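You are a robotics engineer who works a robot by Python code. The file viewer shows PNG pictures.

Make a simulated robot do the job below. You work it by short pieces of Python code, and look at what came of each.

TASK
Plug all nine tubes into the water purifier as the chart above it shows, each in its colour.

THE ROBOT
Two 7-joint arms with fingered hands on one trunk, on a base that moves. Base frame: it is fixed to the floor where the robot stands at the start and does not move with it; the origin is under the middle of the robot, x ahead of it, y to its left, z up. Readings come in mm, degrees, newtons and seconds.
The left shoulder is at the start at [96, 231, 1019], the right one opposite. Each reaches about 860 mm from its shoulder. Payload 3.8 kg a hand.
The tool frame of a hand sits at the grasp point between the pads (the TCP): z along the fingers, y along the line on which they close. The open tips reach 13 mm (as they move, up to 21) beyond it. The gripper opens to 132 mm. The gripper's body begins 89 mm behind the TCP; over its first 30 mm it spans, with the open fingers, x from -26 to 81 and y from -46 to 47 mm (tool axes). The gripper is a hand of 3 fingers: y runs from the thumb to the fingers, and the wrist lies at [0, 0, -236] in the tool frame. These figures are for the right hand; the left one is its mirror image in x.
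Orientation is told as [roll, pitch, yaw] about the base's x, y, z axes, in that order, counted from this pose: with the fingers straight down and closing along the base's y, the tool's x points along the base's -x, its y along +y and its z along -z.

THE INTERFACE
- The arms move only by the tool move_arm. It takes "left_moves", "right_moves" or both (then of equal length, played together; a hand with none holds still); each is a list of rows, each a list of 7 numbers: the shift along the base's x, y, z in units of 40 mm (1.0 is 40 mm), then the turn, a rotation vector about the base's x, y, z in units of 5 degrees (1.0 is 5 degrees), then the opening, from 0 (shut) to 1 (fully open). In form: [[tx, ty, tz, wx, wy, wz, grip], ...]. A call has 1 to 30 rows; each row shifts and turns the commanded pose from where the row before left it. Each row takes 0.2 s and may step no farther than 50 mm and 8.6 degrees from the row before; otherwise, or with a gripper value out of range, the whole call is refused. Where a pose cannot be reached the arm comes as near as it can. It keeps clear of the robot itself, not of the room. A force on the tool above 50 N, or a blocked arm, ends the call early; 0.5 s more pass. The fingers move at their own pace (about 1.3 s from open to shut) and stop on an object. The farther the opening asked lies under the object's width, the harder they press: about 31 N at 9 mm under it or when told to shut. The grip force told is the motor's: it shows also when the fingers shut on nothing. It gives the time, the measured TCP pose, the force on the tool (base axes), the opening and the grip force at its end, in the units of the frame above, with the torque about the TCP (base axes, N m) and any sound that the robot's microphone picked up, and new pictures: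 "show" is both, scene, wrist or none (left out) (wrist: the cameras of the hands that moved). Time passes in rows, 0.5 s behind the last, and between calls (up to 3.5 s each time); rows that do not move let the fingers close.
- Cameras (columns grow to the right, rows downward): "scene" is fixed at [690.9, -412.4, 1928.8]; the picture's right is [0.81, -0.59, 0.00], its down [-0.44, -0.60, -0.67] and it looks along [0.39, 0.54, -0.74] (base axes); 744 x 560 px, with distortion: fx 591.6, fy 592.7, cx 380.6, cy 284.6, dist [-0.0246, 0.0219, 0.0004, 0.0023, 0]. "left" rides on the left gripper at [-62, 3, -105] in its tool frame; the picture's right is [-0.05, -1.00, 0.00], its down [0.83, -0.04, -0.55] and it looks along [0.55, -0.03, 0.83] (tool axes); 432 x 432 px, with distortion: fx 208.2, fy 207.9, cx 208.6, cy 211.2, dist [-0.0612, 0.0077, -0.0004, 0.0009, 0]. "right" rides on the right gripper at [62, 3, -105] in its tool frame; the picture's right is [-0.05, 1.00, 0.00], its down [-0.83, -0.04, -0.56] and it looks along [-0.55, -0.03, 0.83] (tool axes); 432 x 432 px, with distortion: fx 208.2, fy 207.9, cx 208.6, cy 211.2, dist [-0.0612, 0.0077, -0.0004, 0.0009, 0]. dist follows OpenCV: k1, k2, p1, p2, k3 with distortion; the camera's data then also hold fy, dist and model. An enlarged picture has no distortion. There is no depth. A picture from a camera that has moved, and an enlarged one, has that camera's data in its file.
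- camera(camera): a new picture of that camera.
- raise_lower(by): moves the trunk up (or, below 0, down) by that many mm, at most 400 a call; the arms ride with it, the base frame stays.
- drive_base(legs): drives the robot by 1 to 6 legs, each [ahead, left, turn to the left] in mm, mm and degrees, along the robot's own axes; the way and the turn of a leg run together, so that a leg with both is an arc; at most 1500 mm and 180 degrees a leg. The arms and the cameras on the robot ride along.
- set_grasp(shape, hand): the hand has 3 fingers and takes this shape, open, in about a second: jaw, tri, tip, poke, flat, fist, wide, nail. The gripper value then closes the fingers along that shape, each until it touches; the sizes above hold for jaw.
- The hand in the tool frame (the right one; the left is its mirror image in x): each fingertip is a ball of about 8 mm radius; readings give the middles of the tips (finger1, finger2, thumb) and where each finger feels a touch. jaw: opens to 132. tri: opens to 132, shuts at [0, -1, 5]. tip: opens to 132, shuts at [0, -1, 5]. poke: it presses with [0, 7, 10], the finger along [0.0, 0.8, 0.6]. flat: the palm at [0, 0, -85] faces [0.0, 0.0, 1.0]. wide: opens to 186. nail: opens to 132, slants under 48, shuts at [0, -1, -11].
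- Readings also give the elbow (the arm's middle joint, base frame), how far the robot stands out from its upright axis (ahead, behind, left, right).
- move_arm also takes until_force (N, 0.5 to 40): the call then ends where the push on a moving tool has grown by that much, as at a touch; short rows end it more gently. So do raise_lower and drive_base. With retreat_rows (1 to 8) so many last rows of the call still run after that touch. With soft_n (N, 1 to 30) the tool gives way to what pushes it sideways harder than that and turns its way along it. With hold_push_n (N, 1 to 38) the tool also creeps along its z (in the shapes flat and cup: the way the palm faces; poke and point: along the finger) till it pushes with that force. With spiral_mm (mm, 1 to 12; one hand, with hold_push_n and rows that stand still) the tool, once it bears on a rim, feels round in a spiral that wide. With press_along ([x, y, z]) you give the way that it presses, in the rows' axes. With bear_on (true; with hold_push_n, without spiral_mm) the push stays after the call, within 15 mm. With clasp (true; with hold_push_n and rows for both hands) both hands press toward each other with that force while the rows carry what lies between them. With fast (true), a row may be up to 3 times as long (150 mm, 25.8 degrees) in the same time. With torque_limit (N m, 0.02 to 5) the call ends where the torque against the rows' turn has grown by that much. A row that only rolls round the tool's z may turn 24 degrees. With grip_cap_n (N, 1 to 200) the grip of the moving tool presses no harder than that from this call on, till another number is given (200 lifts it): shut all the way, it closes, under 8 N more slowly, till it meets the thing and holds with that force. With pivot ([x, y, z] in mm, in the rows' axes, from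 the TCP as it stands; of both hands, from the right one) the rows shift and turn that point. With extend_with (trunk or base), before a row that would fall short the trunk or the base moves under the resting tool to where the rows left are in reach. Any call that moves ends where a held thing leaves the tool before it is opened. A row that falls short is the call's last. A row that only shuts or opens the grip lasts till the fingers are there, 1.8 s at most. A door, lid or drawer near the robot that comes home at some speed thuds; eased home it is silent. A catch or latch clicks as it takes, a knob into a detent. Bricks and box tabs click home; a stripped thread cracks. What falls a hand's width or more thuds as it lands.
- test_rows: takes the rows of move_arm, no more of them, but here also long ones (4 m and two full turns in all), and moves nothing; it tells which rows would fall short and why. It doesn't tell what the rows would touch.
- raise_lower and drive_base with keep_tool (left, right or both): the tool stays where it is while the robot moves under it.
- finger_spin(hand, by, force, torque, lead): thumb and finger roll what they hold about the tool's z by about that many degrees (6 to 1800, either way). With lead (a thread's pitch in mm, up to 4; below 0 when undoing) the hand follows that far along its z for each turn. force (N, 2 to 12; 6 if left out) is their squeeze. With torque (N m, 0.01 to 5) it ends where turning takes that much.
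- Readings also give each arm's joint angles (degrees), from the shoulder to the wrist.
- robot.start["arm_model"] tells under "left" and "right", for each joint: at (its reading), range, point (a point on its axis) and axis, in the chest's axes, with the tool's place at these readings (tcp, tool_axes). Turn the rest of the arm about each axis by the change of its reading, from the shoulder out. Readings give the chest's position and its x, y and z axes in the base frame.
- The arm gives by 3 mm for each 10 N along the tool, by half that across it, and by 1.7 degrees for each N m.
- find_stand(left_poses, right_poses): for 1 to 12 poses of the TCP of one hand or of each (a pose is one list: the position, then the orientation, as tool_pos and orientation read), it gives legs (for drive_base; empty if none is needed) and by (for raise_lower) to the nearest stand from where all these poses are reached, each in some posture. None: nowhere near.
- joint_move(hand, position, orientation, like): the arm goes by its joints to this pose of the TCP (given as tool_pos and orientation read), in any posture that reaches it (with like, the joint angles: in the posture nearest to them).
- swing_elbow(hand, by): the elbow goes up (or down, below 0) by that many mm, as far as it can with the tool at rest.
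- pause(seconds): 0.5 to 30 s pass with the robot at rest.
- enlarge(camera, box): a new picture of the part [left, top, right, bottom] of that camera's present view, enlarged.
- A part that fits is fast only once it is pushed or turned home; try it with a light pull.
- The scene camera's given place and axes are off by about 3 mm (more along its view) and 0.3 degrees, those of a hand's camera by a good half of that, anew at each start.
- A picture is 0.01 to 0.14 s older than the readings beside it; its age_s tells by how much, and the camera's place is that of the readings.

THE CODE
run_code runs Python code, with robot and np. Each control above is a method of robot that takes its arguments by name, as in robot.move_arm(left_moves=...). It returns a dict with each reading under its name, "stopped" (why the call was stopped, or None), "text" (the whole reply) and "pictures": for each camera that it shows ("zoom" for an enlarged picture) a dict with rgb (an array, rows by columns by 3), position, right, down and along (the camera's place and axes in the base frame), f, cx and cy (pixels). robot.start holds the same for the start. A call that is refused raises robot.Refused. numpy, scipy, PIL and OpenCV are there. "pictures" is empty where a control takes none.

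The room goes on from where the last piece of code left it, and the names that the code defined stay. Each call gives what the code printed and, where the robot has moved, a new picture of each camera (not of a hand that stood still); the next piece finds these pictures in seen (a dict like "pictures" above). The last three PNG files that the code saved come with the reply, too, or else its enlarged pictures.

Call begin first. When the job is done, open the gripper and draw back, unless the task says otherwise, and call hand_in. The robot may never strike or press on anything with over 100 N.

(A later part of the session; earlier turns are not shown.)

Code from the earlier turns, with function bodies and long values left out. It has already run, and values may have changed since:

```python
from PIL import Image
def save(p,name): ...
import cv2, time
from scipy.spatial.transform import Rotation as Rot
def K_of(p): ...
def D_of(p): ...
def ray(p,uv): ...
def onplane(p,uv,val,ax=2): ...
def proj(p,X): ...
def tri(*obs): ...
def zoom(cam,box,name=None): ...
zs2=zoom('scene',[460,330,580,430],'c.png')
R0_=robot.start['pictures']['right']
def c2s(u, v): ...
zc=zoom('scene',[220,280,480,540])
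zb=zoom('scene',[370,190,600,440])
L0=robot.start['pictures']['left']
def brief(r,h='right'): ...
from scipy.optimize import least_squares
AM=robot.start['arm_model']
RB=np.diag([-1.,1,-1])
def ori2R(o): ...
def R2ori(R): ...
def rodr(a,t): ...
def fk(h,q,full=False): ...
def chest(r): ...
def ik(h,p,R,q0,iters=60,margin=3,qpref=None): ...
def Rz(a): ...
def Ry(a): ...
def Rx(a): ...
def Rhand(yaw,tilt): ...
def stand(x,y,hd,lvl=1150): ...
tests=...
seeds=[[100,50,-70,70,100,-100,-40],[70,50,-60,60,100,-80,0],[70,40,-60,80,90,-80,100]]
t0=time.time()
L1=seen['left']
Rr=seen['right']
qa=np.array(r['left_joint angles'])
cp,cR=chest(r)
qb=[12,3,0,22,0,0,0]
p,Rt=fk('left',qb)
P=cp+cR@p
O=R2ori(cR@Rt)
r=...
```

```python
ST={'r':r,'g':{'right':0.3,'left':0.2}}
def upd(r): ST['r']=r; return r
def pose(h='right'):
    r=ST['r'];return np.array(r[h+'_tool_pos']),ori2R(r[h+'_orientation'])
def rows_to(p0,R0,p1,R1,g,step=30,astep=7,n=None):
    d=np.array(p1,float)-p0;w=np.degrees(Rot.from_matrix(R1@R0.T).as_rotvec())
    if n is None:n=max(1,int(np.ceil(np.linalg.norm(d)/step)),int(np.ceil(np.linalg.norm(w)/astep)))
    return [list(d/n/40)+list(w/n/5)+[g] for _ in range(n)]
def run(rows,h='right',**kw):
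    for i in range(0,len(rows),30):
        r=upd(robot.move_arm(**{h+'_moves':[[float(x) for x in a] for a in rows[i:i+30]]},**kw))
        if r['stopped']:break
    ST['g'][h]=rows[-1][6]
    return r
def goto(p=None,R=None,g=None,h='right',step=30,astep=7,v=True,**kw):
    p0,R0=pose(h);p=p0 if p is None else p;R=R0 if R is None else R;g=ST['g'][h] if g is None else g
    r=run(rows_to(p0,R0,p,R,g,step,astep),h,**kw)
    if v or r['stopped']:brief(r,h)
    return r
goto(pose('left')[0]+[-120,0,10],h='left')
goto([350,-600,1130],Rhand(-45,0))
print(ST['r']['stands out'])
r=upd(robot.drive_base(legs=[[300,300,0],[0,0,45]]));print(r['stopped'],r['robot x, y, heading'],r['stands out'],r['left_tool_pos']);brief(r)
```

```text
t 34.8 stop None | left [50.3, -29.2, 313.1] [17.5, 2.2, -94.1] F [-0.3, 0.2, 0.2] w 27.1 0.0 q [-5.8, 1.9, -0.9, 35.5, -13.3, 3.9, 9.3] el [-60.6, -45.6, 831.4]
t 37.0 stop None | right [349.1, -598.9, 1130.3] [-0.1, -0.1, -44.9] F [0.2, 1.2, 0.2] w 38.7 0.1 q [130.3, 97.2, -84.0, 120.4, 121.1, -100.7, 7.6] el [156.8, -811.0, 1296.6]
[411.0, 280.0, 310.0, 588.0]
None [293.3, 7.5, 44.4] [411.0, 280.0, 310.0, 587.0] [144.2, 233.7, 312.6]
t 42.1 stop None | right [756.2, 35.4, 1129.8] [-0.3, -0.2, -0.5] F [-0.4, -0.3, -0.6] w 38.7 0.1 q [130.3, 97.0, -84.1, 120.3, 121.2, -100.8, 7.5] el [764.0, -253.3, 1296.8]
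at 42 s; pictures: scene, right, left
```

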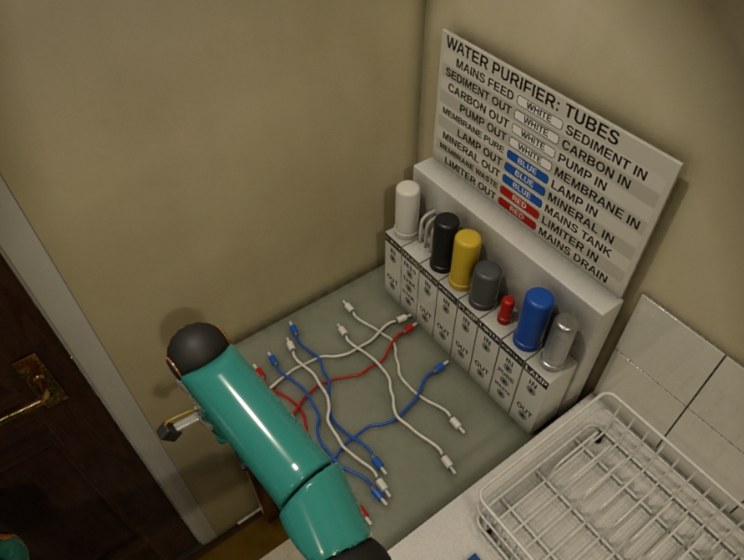

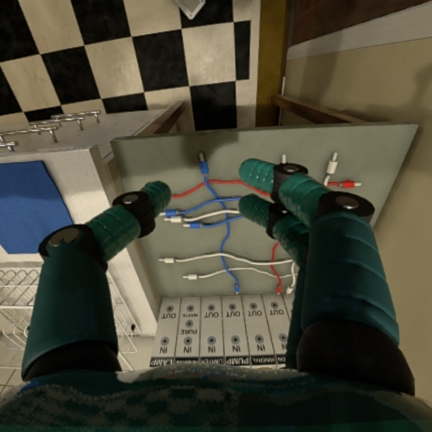

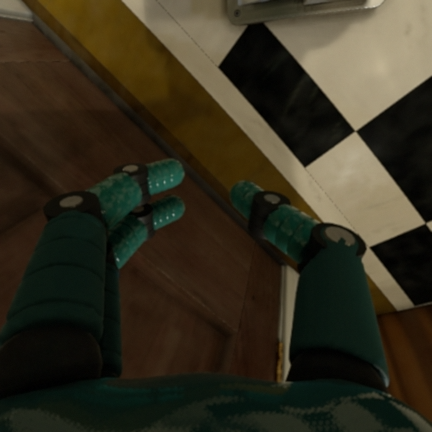

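```python
def drive_to(x,y,hd,**kw):
    X,Y,H=ST['r']['robot x, y, heading'];d=Rz(-H)@np.array([x-X,y-Y,0]);legs=[]
    if np.linalg.norm(d)>5:legs.append([float(d[0]),float(d[1]),0])
    if abs(hd-H)>2:legs.append([0,0,float(hd-H)])
    r=upd(robot.drive_base(legs=legs,**kw));print(r['stopped'],r['robot x, y, heading'],r['stands out'],r['left_tool_pos']);return r
drive_to(540,45,45,until_force=15);brief(ST['r'])
goto([1150,0,1000],Rhand(0,15),g=0.9)
V1=robot.camera(camera='right')['pictures']['right']
goto([1150,200,1000],Rhand(0,15))
```

```text
None [542.1, 45.8, 44.4] [411.0, 280.0, 310.0, 587.0] [389.8, 272.5, 312.1]
t 47.8 stop None | right [1002.9, 75.9, 1129.9] [-0.2, -0.2, -0.4] F [0.0, 0.3, -0.4] w 38.7 0.1 q [130.3, 97.1, -84.1, 120.3, 121.2, -100.8, 7.5] el [1013.9, -214.5, 1296.4]
t 50.0 stop None | right [1150.3, 1.0, 1001.2] [0.0, -15.1, 0.2] F [0.1, 1.4, 1.1] w 117.5 0.1 q [110.1, 110.5, -92.7, 120.7, 90.0, -79.7, -12.2] el [987.8, -276.9, 1257.7]
t 51.9 stop None | right [1149.7, 198.0, 998.4] [-0.1, -15.0, 0.2] F [-0.4, 0.3, -0.5] w 117.5 0.0 q [112.8, 75.3, -92.4, 98.7, 91.2, -81.8, 1.1] el [1053.4, -96.2, 1262.8]
at 52 s; pictures: scene, right, left
```

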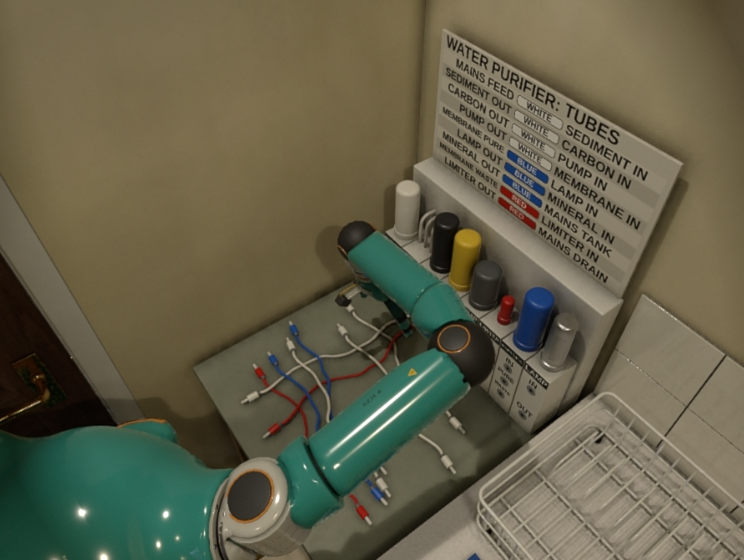

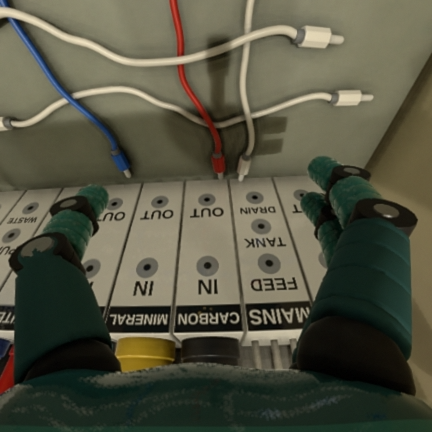

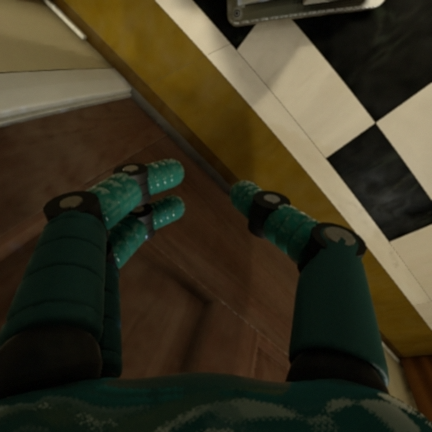

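```python
COLS=dict(LAMP=-107,MEMB=-47,LIM=13,PUMP=73,MIN=133,CARB=193,MAINS=253,SED=313)
PORT={}
for c,y in COLS.items():
    PORT[c+'_0']=np.array([1258,y,897.]);PORT[c+'_2']=np.array([1258,y,977.])
    if c in('MEMB','MAINS'):PORT[c+'_1']=np.array([1258,y,937.])
def snap(cam='right'):
    r=robot.camera(camera=cam);return r['pictures'][cam]
VIEWS=[]
for p,yaw,tl in [((1150,200,1000),0,15),((1170,270,960),0,25),((1170,200,960),25,20),((1160,130,1030),-20,20),((1170,70,950),0,30),((1170,10,960),20,15),((1170,-50,960),-10,25),((1140,-60,1020),15,30)]:
    goto(p,Rhand(yaw,tl),g=1.0,v=False); r=upd(robot.pause(seconds=0.5))
    VIEWS.append(snap())
ims=[]
for V in VIEWS:
    im=V['rgb'].copy()
    for k,X in PORT.items():
        u=proj(V,X)
        if np.abs(u).max()<2000: cv2.circle(im,(int(u[0]),int(u[1])),2,(255,0,0),-1)
    ims.append(im)
Image.fromarray(np.vstack([np.hstack(ims[:4]),np.hstack(ims[4:])])).save('a.png')
```

```text
at 65 s; pictures: scene, right, a.png
```

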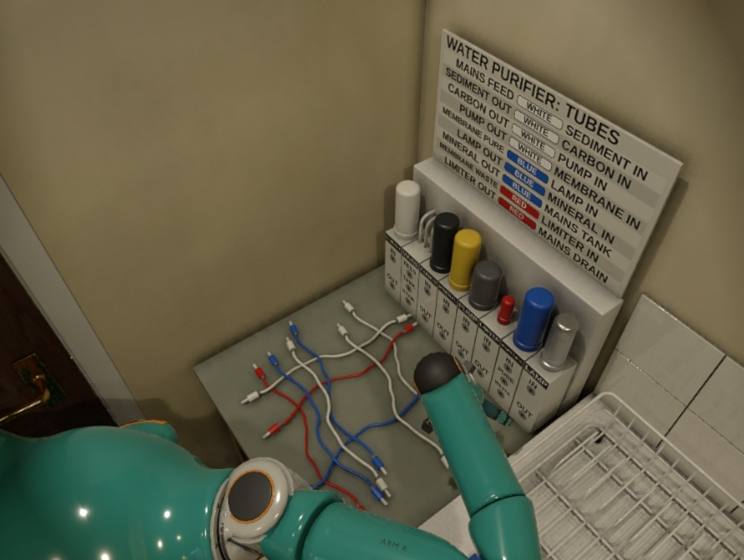

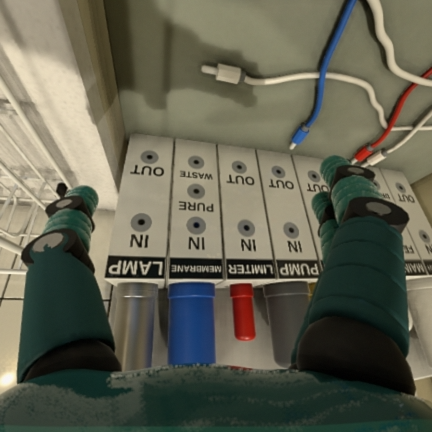

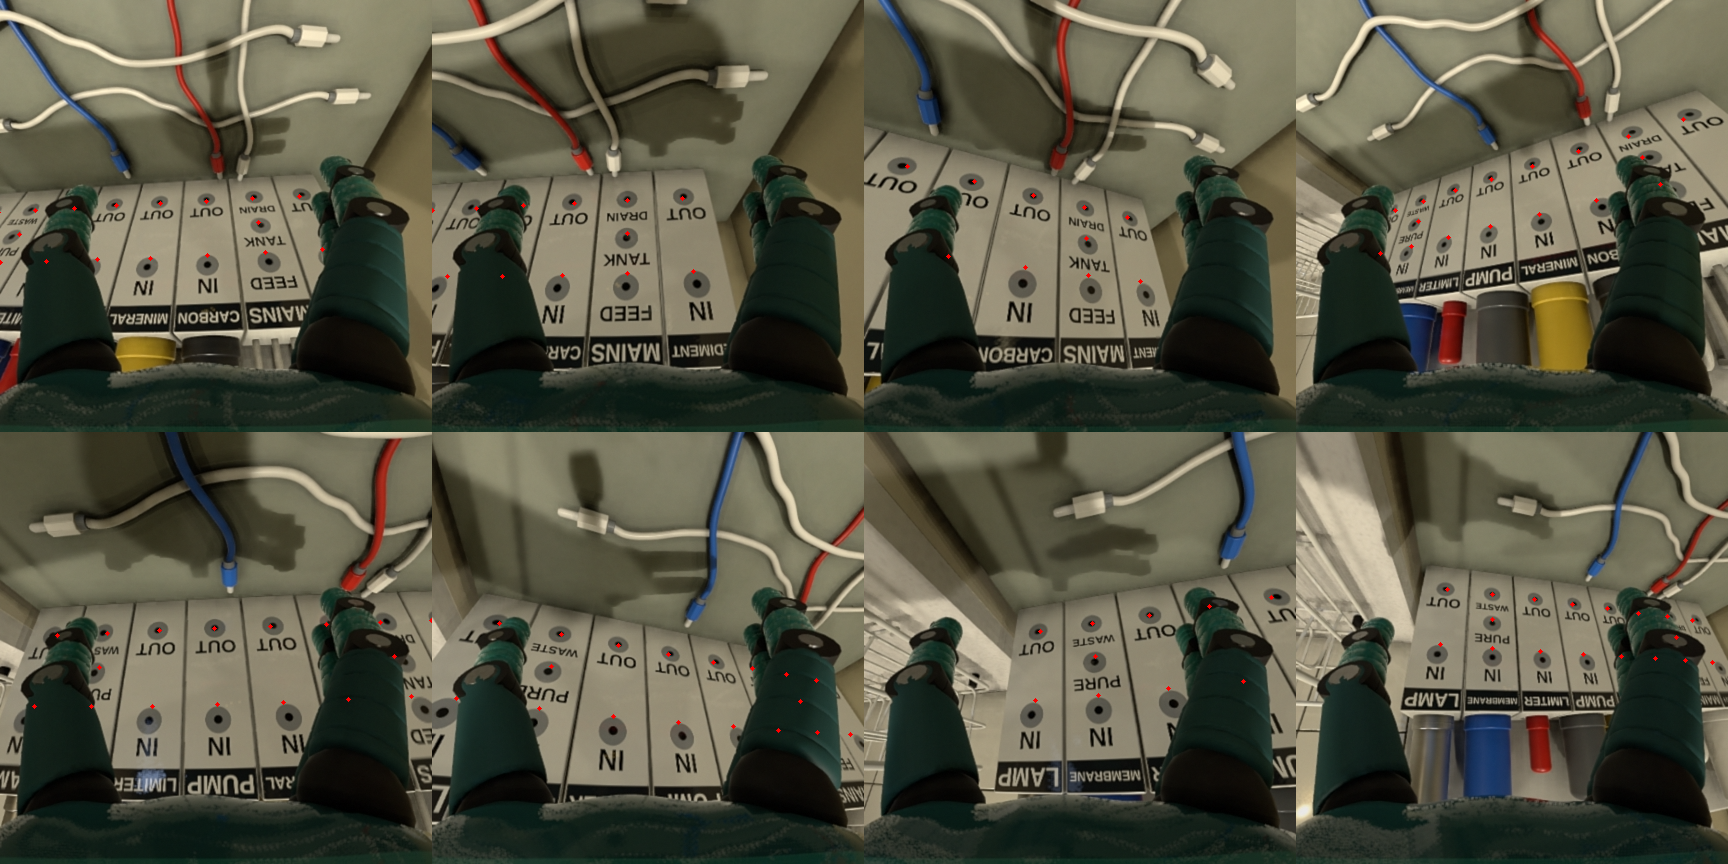

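```python
for k in PORT:
    if k.endswith('_2'):PORT[k][2]=989
    if k.endswith('_1'):PORT[k][2]=943
def face_patch(V,X,half=16,res=0.25):
    g=np.arange(-half,half+1e-6,res);yy,zz=np.meshgrid(-g,-g)
    P=np.stack([np.full(yy.size,X[0]),X[1]+yy.ravel(),X[2]+zz.ravel()],1)
    uv=proj(V,P).reshape(yy.shape+(2,)).astype(np.float32)
    return cv2.remap(V['rgb'],uv[...,0],uv[...,1],cv2.INTER_CUBIC),P.reshape(yy.shape+(3,))
def hole_templ(res=0.25,rh=3.3,ro=10):
    g=np.arange(-12,12+1e-6,res);rr=np.hypot(*np.meshgrid(g,g))
    return cv2.GaussianBlur(np.where(rr<rh,0.1,np.where(rr<ro,0.55,1.0)).astype(np.float32),(0,0),2)
HT=hole_templ()
def find_hole(V,X,half=18):
    u=proj(V,X);H,W=V['rgb'].shape[:2]
    if not(10<u[0]<W-10 and 10<u[1]<H-10) or (X-V['position'])@V['along']<20:return None,0
    im,P=face_patch(V,X,half);m=cv2.matchTemplate(im.astype(np.float32).mean(2),HT,cv2.TM_CCOEFF_NORMED)
    _,s,_,l=cv2.minMaxLoc(m);o=HT.shape[0]//2
    return proj(V,P[l[1]+o,l[0]+o]),s
OBS=[]
for i,V in enumerate(VIEWS):
    for k,X in PORT.items():
        u,s=find_hole(V,X)
        if s>0.8:OBS.append((i,k,u,s))
print(len(OBS),np.round([o[3] for o in OBS],2).tolist())
def corr(V,c):
    M=np.stack([V['right'],V['down'],V['along']],1);W=dict(V)
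    U,_,Vt=np.linalg.svd(M);M=U@Vt
    W['position']=V['position']+M@c[:3];M2=M@Rot.from_rotvec(np.radians(c[3:6])).as_matrix()
    W['right'],W['down'],W['along']=M2.T;return W
CI={c:i for i,c in enumerate(COLS)}
def grid(g,k):
    c,rw=k.split('_');t=(CI[c]-3.5)*g[5];a=np.radians(g[4])
    return np.array([g[0]-np.sin(a)*t,g[1]+np.cos(a)*t,g[2]+int(rw)*g[3]])
def res(x):
    Vs=[corr(V,x[:6]+x[12+6*i:18+6*i]) for i,V in enumerate(VIEWS)]
    e=[(proj(Vs[i],grid(x[6:12],k))-u)/0.3 for i,k,u,s in OBS]
    return np.r_[np.ravel(e),x[:3]/2,x[3:6]/0.2,(x[12:].reshape(-1,6)/[.4,.4,.4,.12,.12,.12]).ravel()]
sol=least_squares(res,np.r_[np.zeros(6),1258,103,897,46,0,60,np.zeros(48)],loss='soft_l1')
np.set_printoptions(precision=2)
print(sol.x[:6],sol.x[6:12]);print(sol.x[12:].reshape(-1,6));print(np.std(sol.fun[:2*len(OBS)])*0.3)
Image.fromarray(face_patch(VIEWS[4],PORT['PUMP_2'],20,0.1)[0]).save('a.png')
```

```text
66 [0.91, 0.9, 0.88, 0.9, 0.88, 0.9, 0.88, 0.9, 0.87, 0.89, 0.87, 0.87, 0.85, 0.87, 0.88, 0.86, 0.89, 0.89, 0.89, 0.87, 0.89, 0.88, 0.89, 0.9, 0.89, 0.8, 0.82, 0.82, 0.92, 0.9, 0.91, 0.88, 0.89, 0.87, 0.88, 0.87, 0.88, 0.86, 0.88, 0.87, 0.88, 0.87, 0.89, 0.89, 0.89, 0.87, 0.89, 0.87, 0.91, 0.9, 0.89, 0.89, 0.88, 0.89, 0.89, 0.89, 0.9, 0.9, 0.91, 0.9, 0.91, 0.92, 0.9, 0.92, 0.91, 0.92]
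[ 1.47 -0.29  2.75 -0.11  0.08 -0.02] [1253.97  104.03  898.44   45.26    0.24   60.14]
[[-0.1   0.11 -0.25 -0.03  0.   -0.03]
 [ 0.08  0.43 -0.13 -0.07  0.03 -0.04]
 [ 0.26 -0.88  0.43  0.15  0.1   0.08]
 [-0.05  0.05  0.2  -0.12 -0.16 -0.04]
 [-0.06  0.11  0.18 -0.02 -0.02 -0.  ]
 [-0.16  0.13 -0.3  -0.02 -0.04 -0.04]
 [ 0.01 -0.34 -0.08  0.12  0.04  0.03]
 [ 0.1  -0.06  0.08  0.    0.05  0.05]]
0.15502901283848858
at 65 s; pictures: a.png
```

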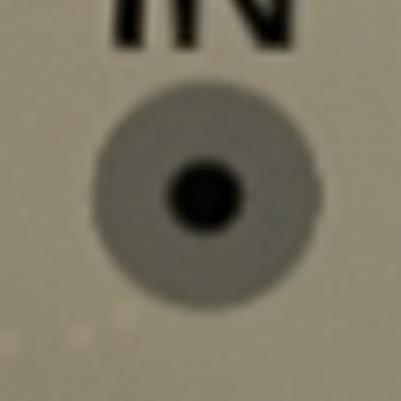

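```python
def res2(x):
    return np.r_[res(x),(x[9]-45)/0.02,(x[11]-60)/0.02]
sol=least_squares(res2,sol.x,loss='soft_l1');print(sol.x[:6],sol.x[6:12],np.std(sol.fun[:2*len(OBS)])*0.3)
CC={'right':sol.x[:6].copy(),'scene':np.zeros(6),'left':np.zeros(6)};G=sol.x[6:12].copy()
for k in PORT:PORT[k]=grid(G,k)
V=[corr(v,CC['right']) for v in VIEWS]
print('counter edge',tri((V[7],(128,137)),(corr(Rr,CC['right']),(219,340))))
print('face foot',onplane(V[7],(174,137),G[0],0),onplane(V[4],(185,168),G[0],0),'face top',onplane(V[7],(165,280),G[0],0))
goto([1200,0,900],Rhand(0,0),g=0.2)
r=goto([1200,0,860],until_force=3,step=3);print(r['text'][:0]);r=upd(robot.pause(seconds=0.5));print(r['text'])
```

```text
[ 1.36 -0.68  3.14 -0.25  0.09 -0.01] [1253.79  103.95  898.97   45.01    0.23   60.  ] 0.16250590427009862
counter edge (array([1114.11, -122.94, 1022.57]), [26.5, 26.5])
face foot [1253.79  -77.29  860.97] [1253.79   42.1   861.36] face top [1253.79  -77.59 1049.79]
t 67.0 stop None | right [1198.9, -3.1, 898.1] [-0.2, 0.1, 0.1] F [0.3, -0.3, 0.2] w 50.2 0.0 q [104.5, 97.1, -107.5, 94.8, 105.3, -67.4, -32.1] el [1032.5, -219.7, 1239.6]
t 69.8 stop stopped in row 10 (right hand): the force on the tool changed by as much as was asked; the commanded pose now lies on the row's line, as far along as the tool got | right [1201.6, 0.9, 874.6] [-0.2, 0.0, 0.0] F [0.7, 0.0, -0.5] w 25.0 0.2 q [101.5, 95.5, -107.7, 94.1, 104.8, -64.1, -31.8] el [1034.6, -215.9, 1233.6]

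t: 70.3
left_tool_pos: [390.0, 272.5, 312.2]
left_orientation: [17.4, 2.3, -49.7]
left_force: [0.0, 0.5, -0.5]
left_mean force: [-0.39, -0.04, 0.16]
left_ft_torque: [0.0, -0.05, 0.0]
left_gripper_width: 27.1
left_gripper_force: 0.0
left_shape: jaw
left_fingertips: [[-12.0, 21.7, 4.4], [11.6, 20.4, 4.7], [0.1, -22.5, 3.2]]
left_joint angles: [-4.9, 1.6, 0.5, 33.0, -15.5, 5.0, 10.3]
left_elbow: [325.3, 184.7, 834.9]
right_tool_pos: [1201.6, 1.0, 874.5]
right_orientation: [-0.2, 0.1, 0.1]
right_force: [0.3, -0.6, 0.3]
right_mean force: [0.05, -0.34, 0.62]
right_ft_torque: [0.01, -0.02, -0.02]
right_gripper_width: 27.3
right_gripper_force: 0.1
right_shape: tip
right_fingertips: [[11.9, 21.5, 4.9], [-12.1, 20.9, 5.3], [-0.4, -22.1, 4.1]]
right_joint angles: [101.5, 95.5, -107.7, 94.2, 104.8, -64.0, -31.8]
right_elbow: [1034.6, -215.9, 1233.6]
trunk travel left (down, up): [-447.0, 34.0]
robot x, y, heading: [542.2, 45.8, 44.4]
stands out: [498.0, 280.0, 310.0, 598.0]
chest position: [549.6, 53.2, 1152.9]
chest axes: [[0.6896, 0.6712, -0.2718], [-0.6975, 0.7166, 0.0], [0.1948, 0.1896, 0.9623]]
at 70 s; pictures: scene, right
```

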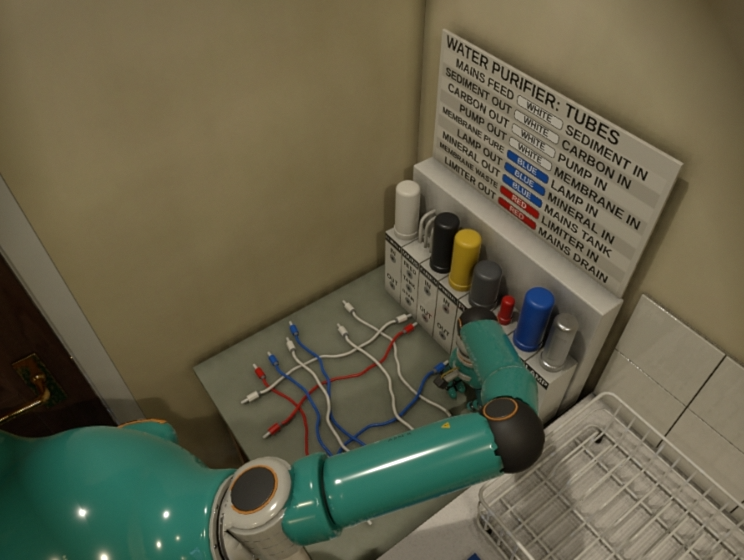

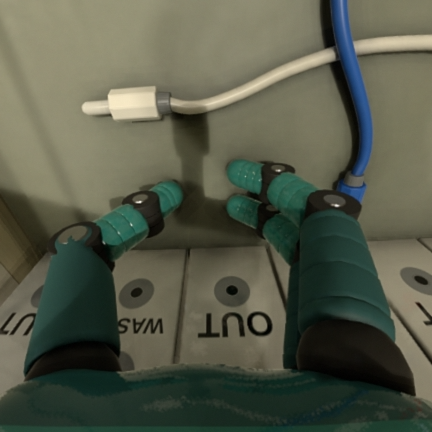

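```python
TZ=861.2;PZ=TZ+7.2
def zoomc(cam,box): return corr(zoom(cam,box),CC[cam])
def snapc(cam='right'): return corr(snap(cam),CC[cam])
def top_patch(V,c,half,res,z=PZ,yaw=0,grid_mm=10):
    # picture: up = +x (turned by yaw), left = +y
    hx,hy=(half,half) if np.isscalar(half) else half
    a=-np.arange(-hx,hx+1e-6,res);b=-np.arange(-hy,hy+1e-6,res);bb,aa=np.meshgrid(b,a)
    P=np.stack([aa.ravel(),bb.ravel(),0*aa.ravel()],1)@Rz(yaw).T+[c[0],c[1],z]
    uv=proj(V,P).reshape(aa.shape+(2,)).astype(np.float32)
    return cv2.remap(V['rgb'],uv[...,0],uv[...,1],cv2.INTER_CUBIC),P.reshape(aa.shape+(3,))
def settle(): return upd(robot.pause(seconds=0.5))
_goto=goto
def goto(p=None,R=None,g=None,h='right',v=True,**kw):
    r=_goto(p,R,g,h,v=False,**kw);s=r['stopped'];r=settle();r['stopped']=s
    if v:brief(r,h)
    return r
goto([1165,-25,900],Rhand(-90,0),g=0.5) if False else goto([1200,0,900])
ob=[]
for V_ in (zb,zs2):
  for k,X in PORT.items():
    u,s=find_hole(V_,X,26)
    if s>0.8:ob.append((V_,X,u))
print(len(ob))
goto([1160,-30,910],Rhand(-90,10),g=0.5)
Z=zoomc('right',[130,90,290,250]);save(Z,'a.png')
im,P=top_patch(Z,[1156,-35],35,0.1,yaw=-90);Image.fromarray(im).save('b.png')
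```

```text
t 71.5 stop None | right [1200.0, -1.2, 899.9] [-0.2, 0.1, 0.0] F [0.6, -0.4, -0.5] w 25.1 0.1 q [103.6, 97.5, -105.9, 95.2, 104.9, -68.0, -31.7] el [1026.9, -223.6, 1242.0]
26
t 75.0 stop None | right [1159.2, -29.3, 910.8] [-0.1, -10.2, -89.9] F [-0.6, 0.5, 0.6] w 65.7 0.1 q [106.7, 99.8, -106.8, 105.1, 97.9, -77.6, 67.9] el [1020.1, -232.0, 1245.1]
at 75 s; pictures: scene, right, a.png, b.png
```

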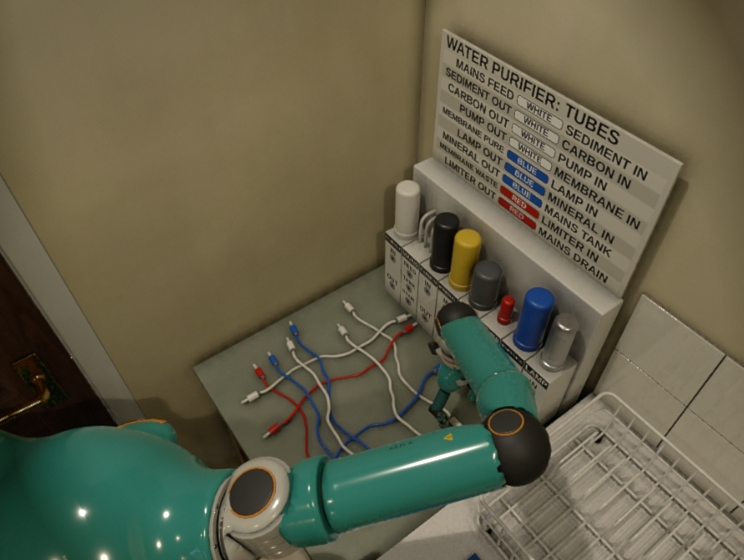

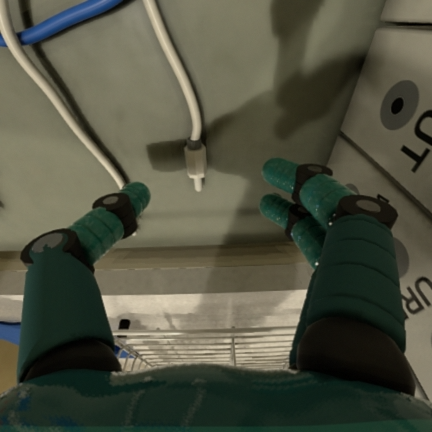

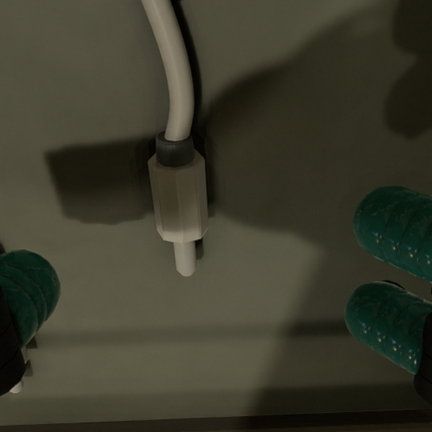

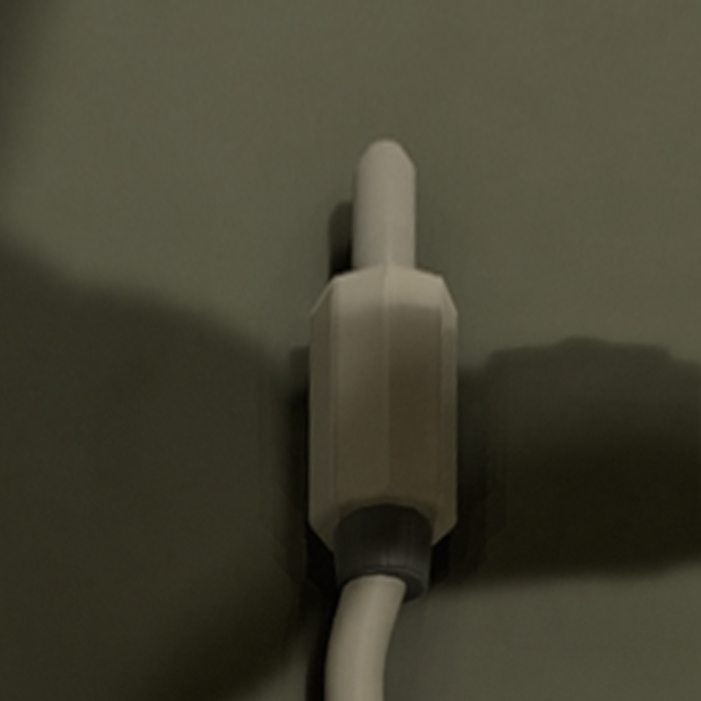

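```python
w1tip=P[150,385];print('w1 tip',w1tip)
ob2=ob+[(zc,w1tip,np.array([620,329.]))]
def rs(c): return np.r_[np.ravel([(proj(corr(V_,c),X)-u)/V_['f']*1200/0.4 for V_,X,u in ob2]),c[:3]/[3,3,5],c[3:]/0.3]
s_=least_squares(rs,np.zeros(6),loss='soft_l1');print(s_.x,np.std(s_.fun[:-6])*0.4,s_.fun[-8:-6]*0.4);CC['scene']=s_.x
from PIL import ImageDraw
def annotate(im,c,half,res,step=50):
    hx,hy=(half,half) if np.isscalar(half) else half
    I=Image.fromarray(im);d=ImageDraw.Draw(I,'RGBA')
    for x in np.arange(np.ceil((c[0]-hx)/step)*step,c[0]+hx,step):
        v=(c[0]+hx-x)/res;d.line([(0,v),(I.width,v)],fill=(255,255,0,60));d.text((2,v-10),'%d'%x,fill=(255,255,0))
    for y in np.arange(np.ceil((c[1]-hy)/step)*step,c[1]+hy,step):
        u=(c[1]+hy-y)/res;d.line([(u,0),(u,I.height)],fill=(255,255,0,60));d.text((u+2,2),'%d'%y,fill=(255,255,0))
    return I
def tmap(V,name,c=(1030,125),half=(265,295),res=0.6,step=50):
    im,_=top_patch(V,c,half,res);annotate(im,c,half,res,step).save(name)
tmap(corr(zc,CC['scene']),'a.png')
```

```text
w1 tip [1152.5  -55.   868.4]
[ 0.31 -1.15  1.59 -0.11 -0.14 -0.03] 0.32176880790430795 [-1.  -1.9]
at 75 s; pictures: a.png
```

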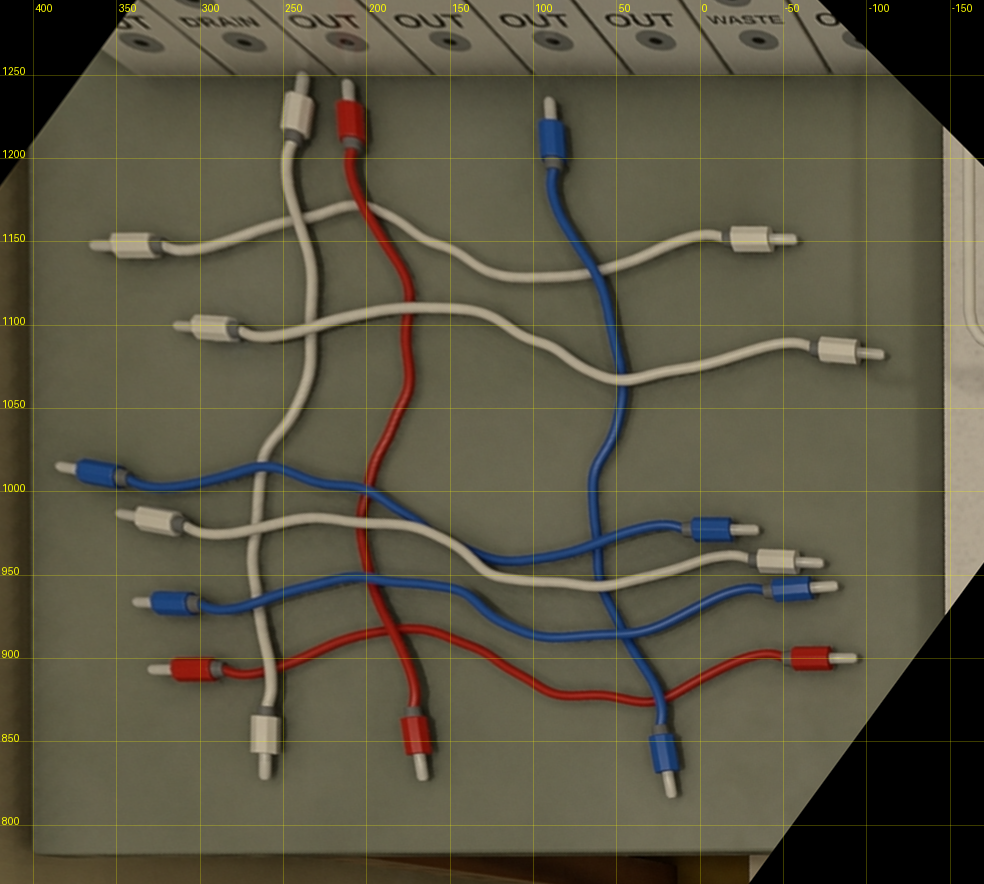

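```python
goto([1160,-30,930],g=0.115,v=False)
goto([1205,-40,908],Rhand(9,20),v=False)
for tl in (20,13,8):
    goto([1222,-40,908],Rhand(9,tl),v=False)
    r=_goto([1242,-40,908],until_force=2.5,step=2,v=False);p,R=pose()
    tips=p+(R@np.array(r['right_fingertips']).T).T
    print(tl,p,'front ball reaches x',tips[1,0]+8,r['right_force'],r['right_ft_torque'],[l for l in r['text'].split('\n') if 'touch' in l])
    settle()
    goto([1222,-40,908],v=False)
```

```text
t 83.9 stop stopped in row 10 (right hand): the force on the tool changed by as much as was asked; the commanded pose now lies on the row's line, as far along as the tool got | right [1236.8, -38.9, 907.5] [0.0, -19.9, 9.2] F [-0.3, -0.5, -0.2] w 15.3 0.1 q [97.2, 108.6, -101.4, 108.0, 82.0, -54.8, -29.6] el [997.2, -274.2, 1240.8]
20 [1236.8  -38.9  907.5] front ball reaches x 1255.1546331951745 [-0.3, -0.5, -0.2] [0.0, 0.0, 0.01] ['right_touch: [-, [-17.6, 15.3, 13.2], -]']
t 89.2 stop stopped in row 10 (right hand): the force on the tool changed by as much as was asked; the commanded pose now lies on the row's line, as far along as the tool got | right [1237.6, -39.5, 908.8] [0.1, -13.2, 9.1] F [-0.7, -0.4, -0.6] w 15.5 0.0 q [97.1, 105.9, -100.0, 101.1, 92.2, -59.5, -38.1] el [1006.4, -261.3, 1241.2]
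13 [1237.6  -39.5  908.8] front ball reaches x 1254.923700371279 [-0.7, -0.4, -0.6] [-0.01, 0.0, 0.01] ['right_touch: [-, [-18.0, 14.2, 8.4], -]']
t 94.8 stop stopped in row 10 (right hand): the force on the tool changed by as much as was asked; the commanded pose now lies on the row's line, as far along as the tool got | right [1236.8, -40.3, 907.9] [-0.5, -8.1, 8.7] F [-2.2, -0.3, -1.3] w 16.4 0.0 q [96.6, 103.1, -98.9, 95.7, 98.1, -64.0, -42.7] el [1015.4, -249.3, 1240.7]
8 [1236.8  -40.3  907.9] front ball reaches x 1254.4301334773543 [-2.2, -0.3, -1.3] [-0.01, 0.0, 0.01] ['right_touch: [-, [-18.0, 14.6, 6.7], -]']
at 96 s; pictures: scene, right
```

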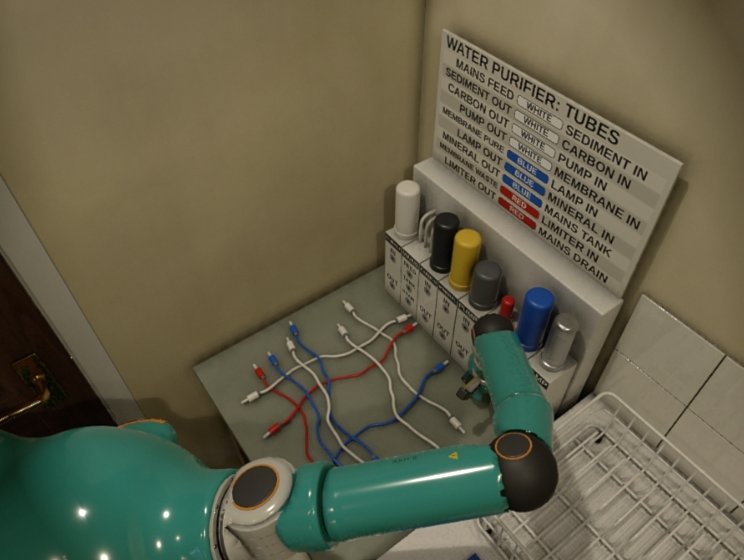

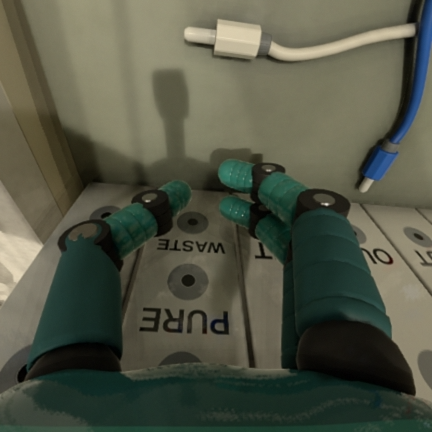

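```python
from scipy.optimize import minimize
DIM=dict(Lp=16.,rp=3.1,Lb=22.,rb=7.5,Lc=6.,rc=4.6)
def axis_of(yaw,pit): return Rz(yaw)@np.array([np.cos(np.radians(pit)),0,np.sin(np.radians(pit))])
def pj(V,X):
    X=X-V['position'];z=X@V['along'];return np.stack([V['cx']+V['f']*(X@V['right'])/z,V['cy']+V['f']*(X@V['down'])/z],-1)
_a16=np.linspace(0,2*np.pi,16,endpoint=False)
def plug_hulls(V,F,yaw,pit,D=DIM):
    a=axis_of(yaw,pit);e1=np.cross([0,0,1.],a);e1/=np.linalg.norm(e1);e2=np.cross(a,e1)
    ring=np.outer(np.cos(_a16),e1)+np.outer(np.sin(_a16),e2)
    parts={'pin':[(0,D['rp']),(D['Lp']-3,D['rp']),(D['Lp']-1,D['rp']*.72),(D['Lp'],D['rp']*.4)],'body':[(0,D['rb']),(-D['Lb'],D['rb'])],'col':[(-D['Lb'],D['rc']),(-D['Lb']-D['Lc'],D['rc']*.92)]}
    H={}
    for k,v in parts.items():
        rg=ring[::2] if k=='body' else ring
        H[k]=cv2.convexHull(pj(V,np.vstack([F+a*s+rg*r_ for s,r_ in v])).astype(np.float32))[:,0]
    s=(V['position']-F)@a
    order=['col','body','pin'] if s<-D['Lb'] else (['pin','body','col'] if s>0 else ['body','pin','col'])
    return H,order
def inside(h,pts):
    e=np.roll(h,-1,0)-h;cr=e[None,:,0]*(pts[:,None,1]-h[None,:,1])-e[None,:,1]*(pts[:,None,0]-h[None,:,0])
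    return (cr>=0).all(1)|(cr<=0).all(1)
def plug_contour(V,F,yaw,pit,D=DIM):
    H,order=plug_hulls(V,F,yaw,pit,D);Ps=[];Ns=[]
    for i,k in enumerate(order):
        h=H[k];e=np.roll(h,-1,0)-h;L=np.linalg.norm(e,axis=1)+1e-9;cum=np.r_[0,np.cumsum(L)]
        n={'pin':60,'body':70,'col':30}[k];t=(np.arange(n)+.5)/n*cum[-1];j=np.searchsorted(cum,t)-1
        p=h[j]+e[j]*((t-cum[j])/L[j])[:,None];nn=np.stack([e[j,1],-e[j,0]],1)/L[j,None];ok=np.ones(n,bool)
        for k2 in order[:i]:ok&=~inside(H[k2],p)
        Ps.append(p[ok]);Ns.append(nn[ok])
    return np.vstack(Ps),np.vstack(Ns)
def prep(V,sig):
    I=cv2.GaussianBlur(np.log(V['rgb'].astype(np.float32)+25),(0,0),sig)
    return np.dstack([cv2.Sobel(I,cv2.CV_32F,1,0),cv2.Sobel(I,cv2.CV_32F,0,1)])*sig/8
def escore(V,Gd,F,yaw,pit,D=DIM):
    p,n=plug_contour(V,F,yaw,pit,D);p=p.astype(np.float32)
    gx=cv2.remap(Gd[0],p[None,:,0],p[None,:,1],cv2.INTER_LINEAR)[0];gy=cv2.remap(Gd[1],p[None,:,0],p[None,:,1],cv2.INTER_LINEAR)[0]
    gn=np.linalg.norm(gx*n[:,:1]+gy*n[:,1:],axis=1);gt=np.linalg.norm(-gx*n[:,1:]+gy*n[:,:1],axis=1)
    return np.mean(np.sqrt(gn+0.01)-0.5*np.sqrt(gt+0.01))
def grads(V,X,mm):
    g=prep(V,max(0.8,mm*V['f']/np.linalg.norm(X-V['position'])));return (np.ascontiguousarray(g[...,:3]),np.ascontiguousarray(g[...,3:]))
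def nm(f,x0,st,n=250):
    x0=np.array(x0,float);return minimize(f,x0,method='Nelder-Mead',options=dict(initial_simplex=np.vstack([x0,x0+np.diag(st)]),maxfev=n,xatol=.02,fatol=1e-6))
def fit_table(V,F0,yaw0,rng=4,z=None):
    z=PZ if z is None else z;C0=np.array([F0[0],F0[1],z])-8*axis_of(yaw0,0)
    mk=lambda x:(np.array([x[0],x[1],z])+8*axis_of(x[2],0),x[2],0)
    Gd=grads(V,C0,0.6);c=[(-escore(V,Gd,*mk(x)),x) for x in [(C0[0]+i,C0[1]+j,yaw0+k) for i in np.arange(-rng,rng+.1,1) for j in np.arange(-rng,rng+.1,1) for k in(-8,-4,0,4,8)]]
    c.sort(key=lambda a:a[0]);Gd=grads(V,C0,0.25)
    b=min((nm(lambda x:-escore(V,Gd,*mk(x)),x,[.6,.6,2],120) for _,x in c[:5]),key=lambda s:s.fun)
    return mk(b.x),-b.fun
def draw(V,pl=None,marks=(),up=1.5):
    im=cv2.resize(V['rgb'],None,fx=up,fy=up,interpolation=cv2.INTER_CUBIC)
    im=(255*(im/255.)**0.7).astype(np.uint8)
    if pl is not None:
        for q in plug_contour(V,*pl)[0]:cv2.circle(im,(int((q[0]+.5)*up),int((q[1]+.5)*up)),1,(255,255,0),-1)
    for X in marks:
        q=pj(V,np.array(X,float));cv2.drawMarker(im,(int((q[0]+.5)*up),int((q[1]+.5)*up)),(255,0,255),cv2.MARKER_CROSS,12,1)
    return im
def zoom_at(X,half_mm,cam='right'):
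    V=snapc(cam);u=proj(V,X);h=half_mm*V['f']/((np.array(X)-V['position'])@V['along']);H,W=V['rgb'].shape[:2]
    h=min(h,H/2-1);u=np.clip(u,h,[W-h-1,H-h-1]);return zoomc(cam,[int(u[0]-h),int(u[1]-h),int(u[0]+h),int(u[1]+h)])
Z1=zoom_at([1152,-35,PZ],36)
pl,s=fit_table(Z1,[1152,-40],-90);print(pl,s)
Gs=[(Z1,grads(Z1,pl[0],0.2)),(Z,grads(Z,pl[0],0.2))]
ks=list(DIM)
def f(x):
    return -sum(escore(v,g,x[:3],x[3],0,dict(zip(ks,x[4:]))) for v,g in Gs)
x=np.r_[pl[0],pl[1],[DIM[k] for k in ks]]
for it in range(3):x=nm(f,x,[.5,.5,.5,1,.5,.2,.5,.3,.5,.3],700).x;print(x,f(x))
Image.fromarray(np.hstack([draw(Z1,(x[:3],x[3],0)),draw(Z,(x[:3],x[3],0))])).save('a.png')
```

```text
(array([1152.12,  -41.34,  868.4 ]), np.float64(-90.17263542676824), 0) 0.3601630880609312
[1152.21  -41.24  864.46  -90.28   16.48    3.18   21.75    7.56    7.99    4.96] -0.7602494291351551
[1152.21  -41.25  864.42  -90.26   16.72    3.16   21.73    7.57    7.55    4.99] -0.7640433735936444
[1152.21  -41.24  864.4   -90.24   16.85    3.16   21.74    7.55    7.49    4.99] -0.7647193769156923
at 96 s; pictures: a.png
```

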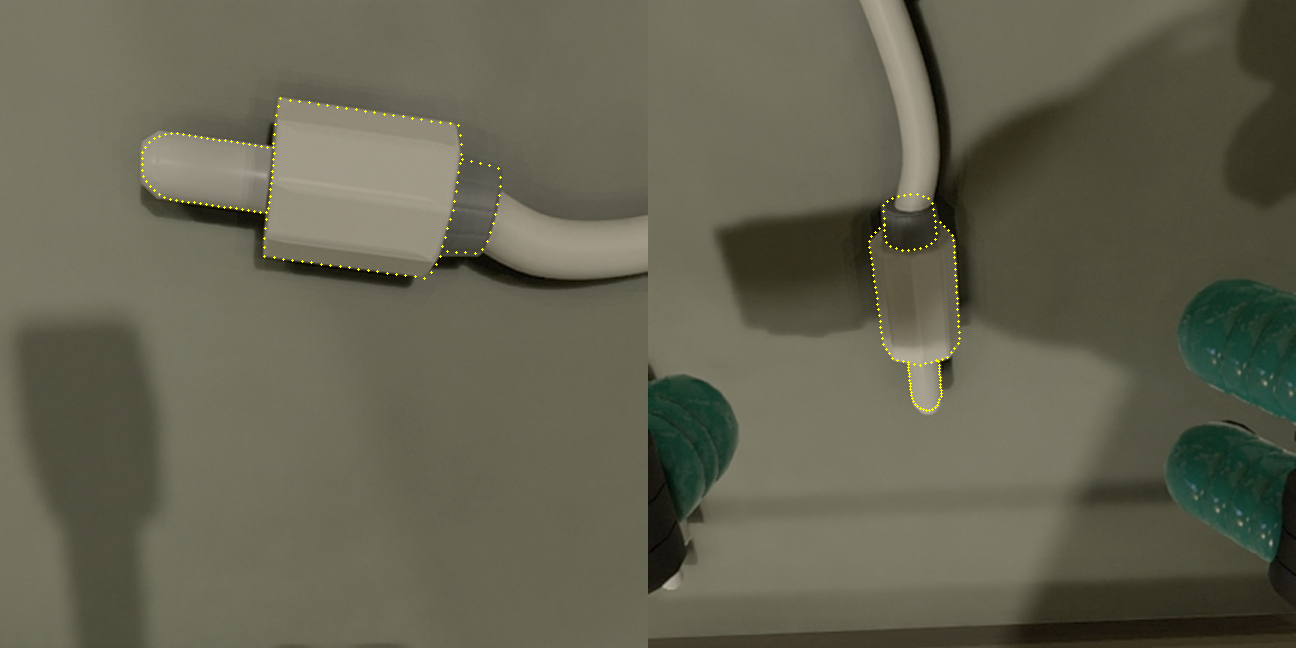

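```python
goto([1190,-30,930],Rhand(0,5),g=0.25,v=False)
goto([1030,-10,930],Rhand(0,0),v=False)
goto([1030,-10,882],v=False)
r=_goto([1030,-10,866],until_force=3,step=1.5,v=False);print(r['right_fingertips'],[l for l in r['text'].split('\n') if 'touch' in l])
r=settle();print(r['right_tool_pos'],r['right_mean force'])
goto([1030,-10,950],v=False)
for p,R in [((1150,60,960),Rx(25)@Rhand(0,20)),((1160,100,950),Rx(-25)@Rhand(0,20)),((1160,70,960),Rhand(0,45)),((1150,130,990),Rhand(0,-5)),((1150,100,960),Rhand(45,20)),((1150,100,960),Rhand(-45,20)),((1190,100,940),Rhand(0,9))]:
    goto(p,R,g=1.0,v=False);VIEWS.append(snap())
OBS=[]
for i,V_ in enumerate(VIEWS):
    for k,X in PORT.items():
        u,s=find_hole(corr(V_,CC['right']),X)
        if s>0.84:OBS.append((i,k,u,s))
sol=least_squares(res2,np.r_[sol.x[:12],np.zeros(6*len(VIEWS))],loss='soft_l1');print(len(OBS),sol.x[:6],sol.x[6:12],np.std(sol.fun[:2*len(OBS)])*0.3);print(sol.x[12:].reshape(-1,6)[8:])
```

```text
t 102.9 stop stopped in row 7 (right hand): the force on the tool changed by as much as was asked; the commanded pose now lies on the row's line, as far along as the tool got | right [1030.4, -8.3, 873.8] [0.1, 0.1, 0.0] F [-0.3, 0.1, 0.2] w 34.7 0.1 q [90.8, 108.4, -95.3, 134.0, 88.5, -63.5, -1.0] el [994.3, -279.9, 1242.1]
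[[12.1, 24.4, 4.8], [-11.6, 24.7, 5.8], [-0.6, -25.6, 4.5]] []
[1030.4, -8.3, 873.8] [0.09, 0.04, 0.54]
129 [ 2.09  1.34  1.92 -0.23  0.12 -0.02] [1254.03  104.83  901.44   45.05    0.24   59.99] 0.1528296491319544
[[-0.11  0.07 -0.27 -0.01  0.01  0.01]
 [ 0.02 -0.22  0.1   0.01  0.03 -0.04]
 [ 0.17 -0.12 -0.49  0.06 -0.01  0.02]
 [ 0.02  0.18 -0.73 -0.08  0.   -0.02]
 [-0.26  0.05  0.18  0.02 -0.1  -0.01]
 [-0.12 -0.15  0.37  0.12  0.06  0.03]
 [-0.18 -0.27  0.11  0.04  0.02  0.01]]
at 122 s; pictures: scene, right
```

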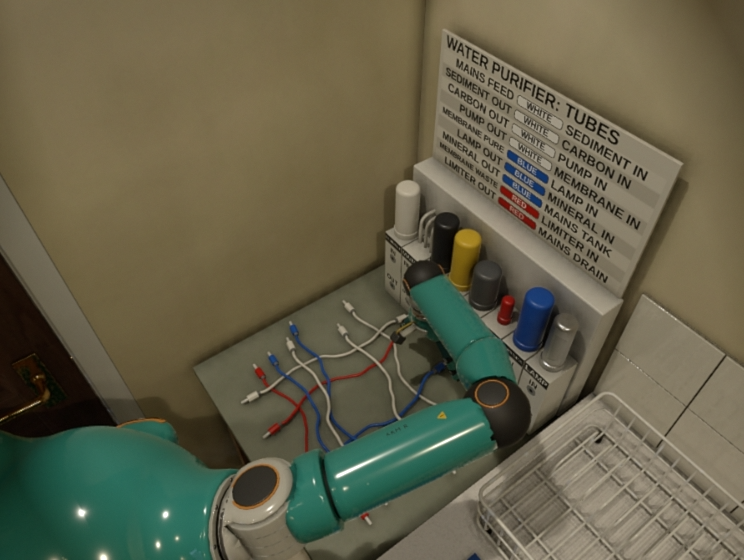

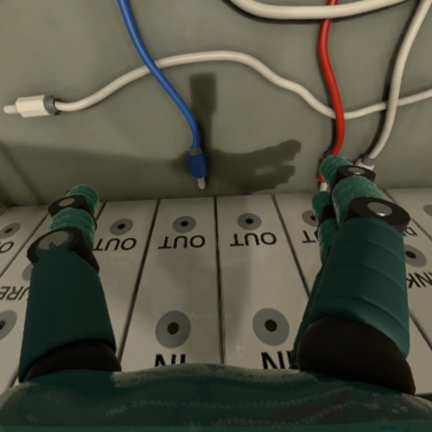

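```python
CC['right']=sol.x[:6].copy();G=sol.x[6:12].copy()
for k in PORT:PORT[k]=grid(G,k)
TZ=860.3;PZ=867.4
DIM.update(Lp=17.,rp=3.17,Lb=22.,rb=7.55,Lc=6.5,rc=5.0)
ob=[]
for V_ in (zb,zs2):
  for k,X in PORT.items():
    u,s=find_hole(V_,X,26)
    if s>0.8:ob.append((V_,X,u))
ob2=ob+[(zc,np.array([1152.2,-57,PZ]),np.array([620,329.]))]
s_=least_squares(rs,np.zeros(6),loss='soft_l1');print(s_.x,np.std(s_.fun[:-6])*0.4,s_.fun[-8:-6]*0.4);CC['scene']=s_.x
DY=9;TILT=9;SG=19.7
def grasp_pose(F,yaw,z=875.0,sg=None,dy=None,tilt=None):
    sg=SG if sg is None else sg;dy=DY if dy is None else dy;tilt=TILT if tilt is None else tilt
    p=np.array([F[0],F[1],0])+Rz(yaw)@np.array([-sg,-1.0*dy/9,0]);p[2]=z
    return p,Rhand(yaw+dy,tilt)
def hover(F,yaw,g=0.28,z=903,name='a.png',rng=5):
    p,R=grasp_pose(F,yaw,z);goto(p,R,g=g)
    return look(F,yaw,name,rng)
def look(F,yaw,name='a.png',rng=5):
    F=np.array([F[0],F[1],PZ]);Z=zoom_at(F-10*axis_of(yaw,0),42);pl,s=fit_table(Z,F,yaw,rng);print('plug',pl[0],round(pl[1],1),'score',round(s,3))
    ST['pl']=pl;ST['Z']=Z
    if name:Image.fromarray(draw(Z,pl)).save(name)
    return pl
pl=hover([1221,90],2)
```

```text
[-0.19 -2.82  0.38 -0.08 -0.13 -0.06] 0.3485983153498952 [0.06 2.29]
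t 124.0 stop None | right [1201.9, 90.0, 902.3] [0.3, -8.9, 11.2] F [-0.4, 0.2, 0.2] w 51.9 0.1 q [91.7, 88.8, -86.0, 97.9, 91.1, -69.4, -26.4] el [1049.5, -185.6, 1214.7]
plug [1223.44   91.42  867.4 ] 4.7 score 0.405
at 124 s; pictures: scene, right, a.png
```

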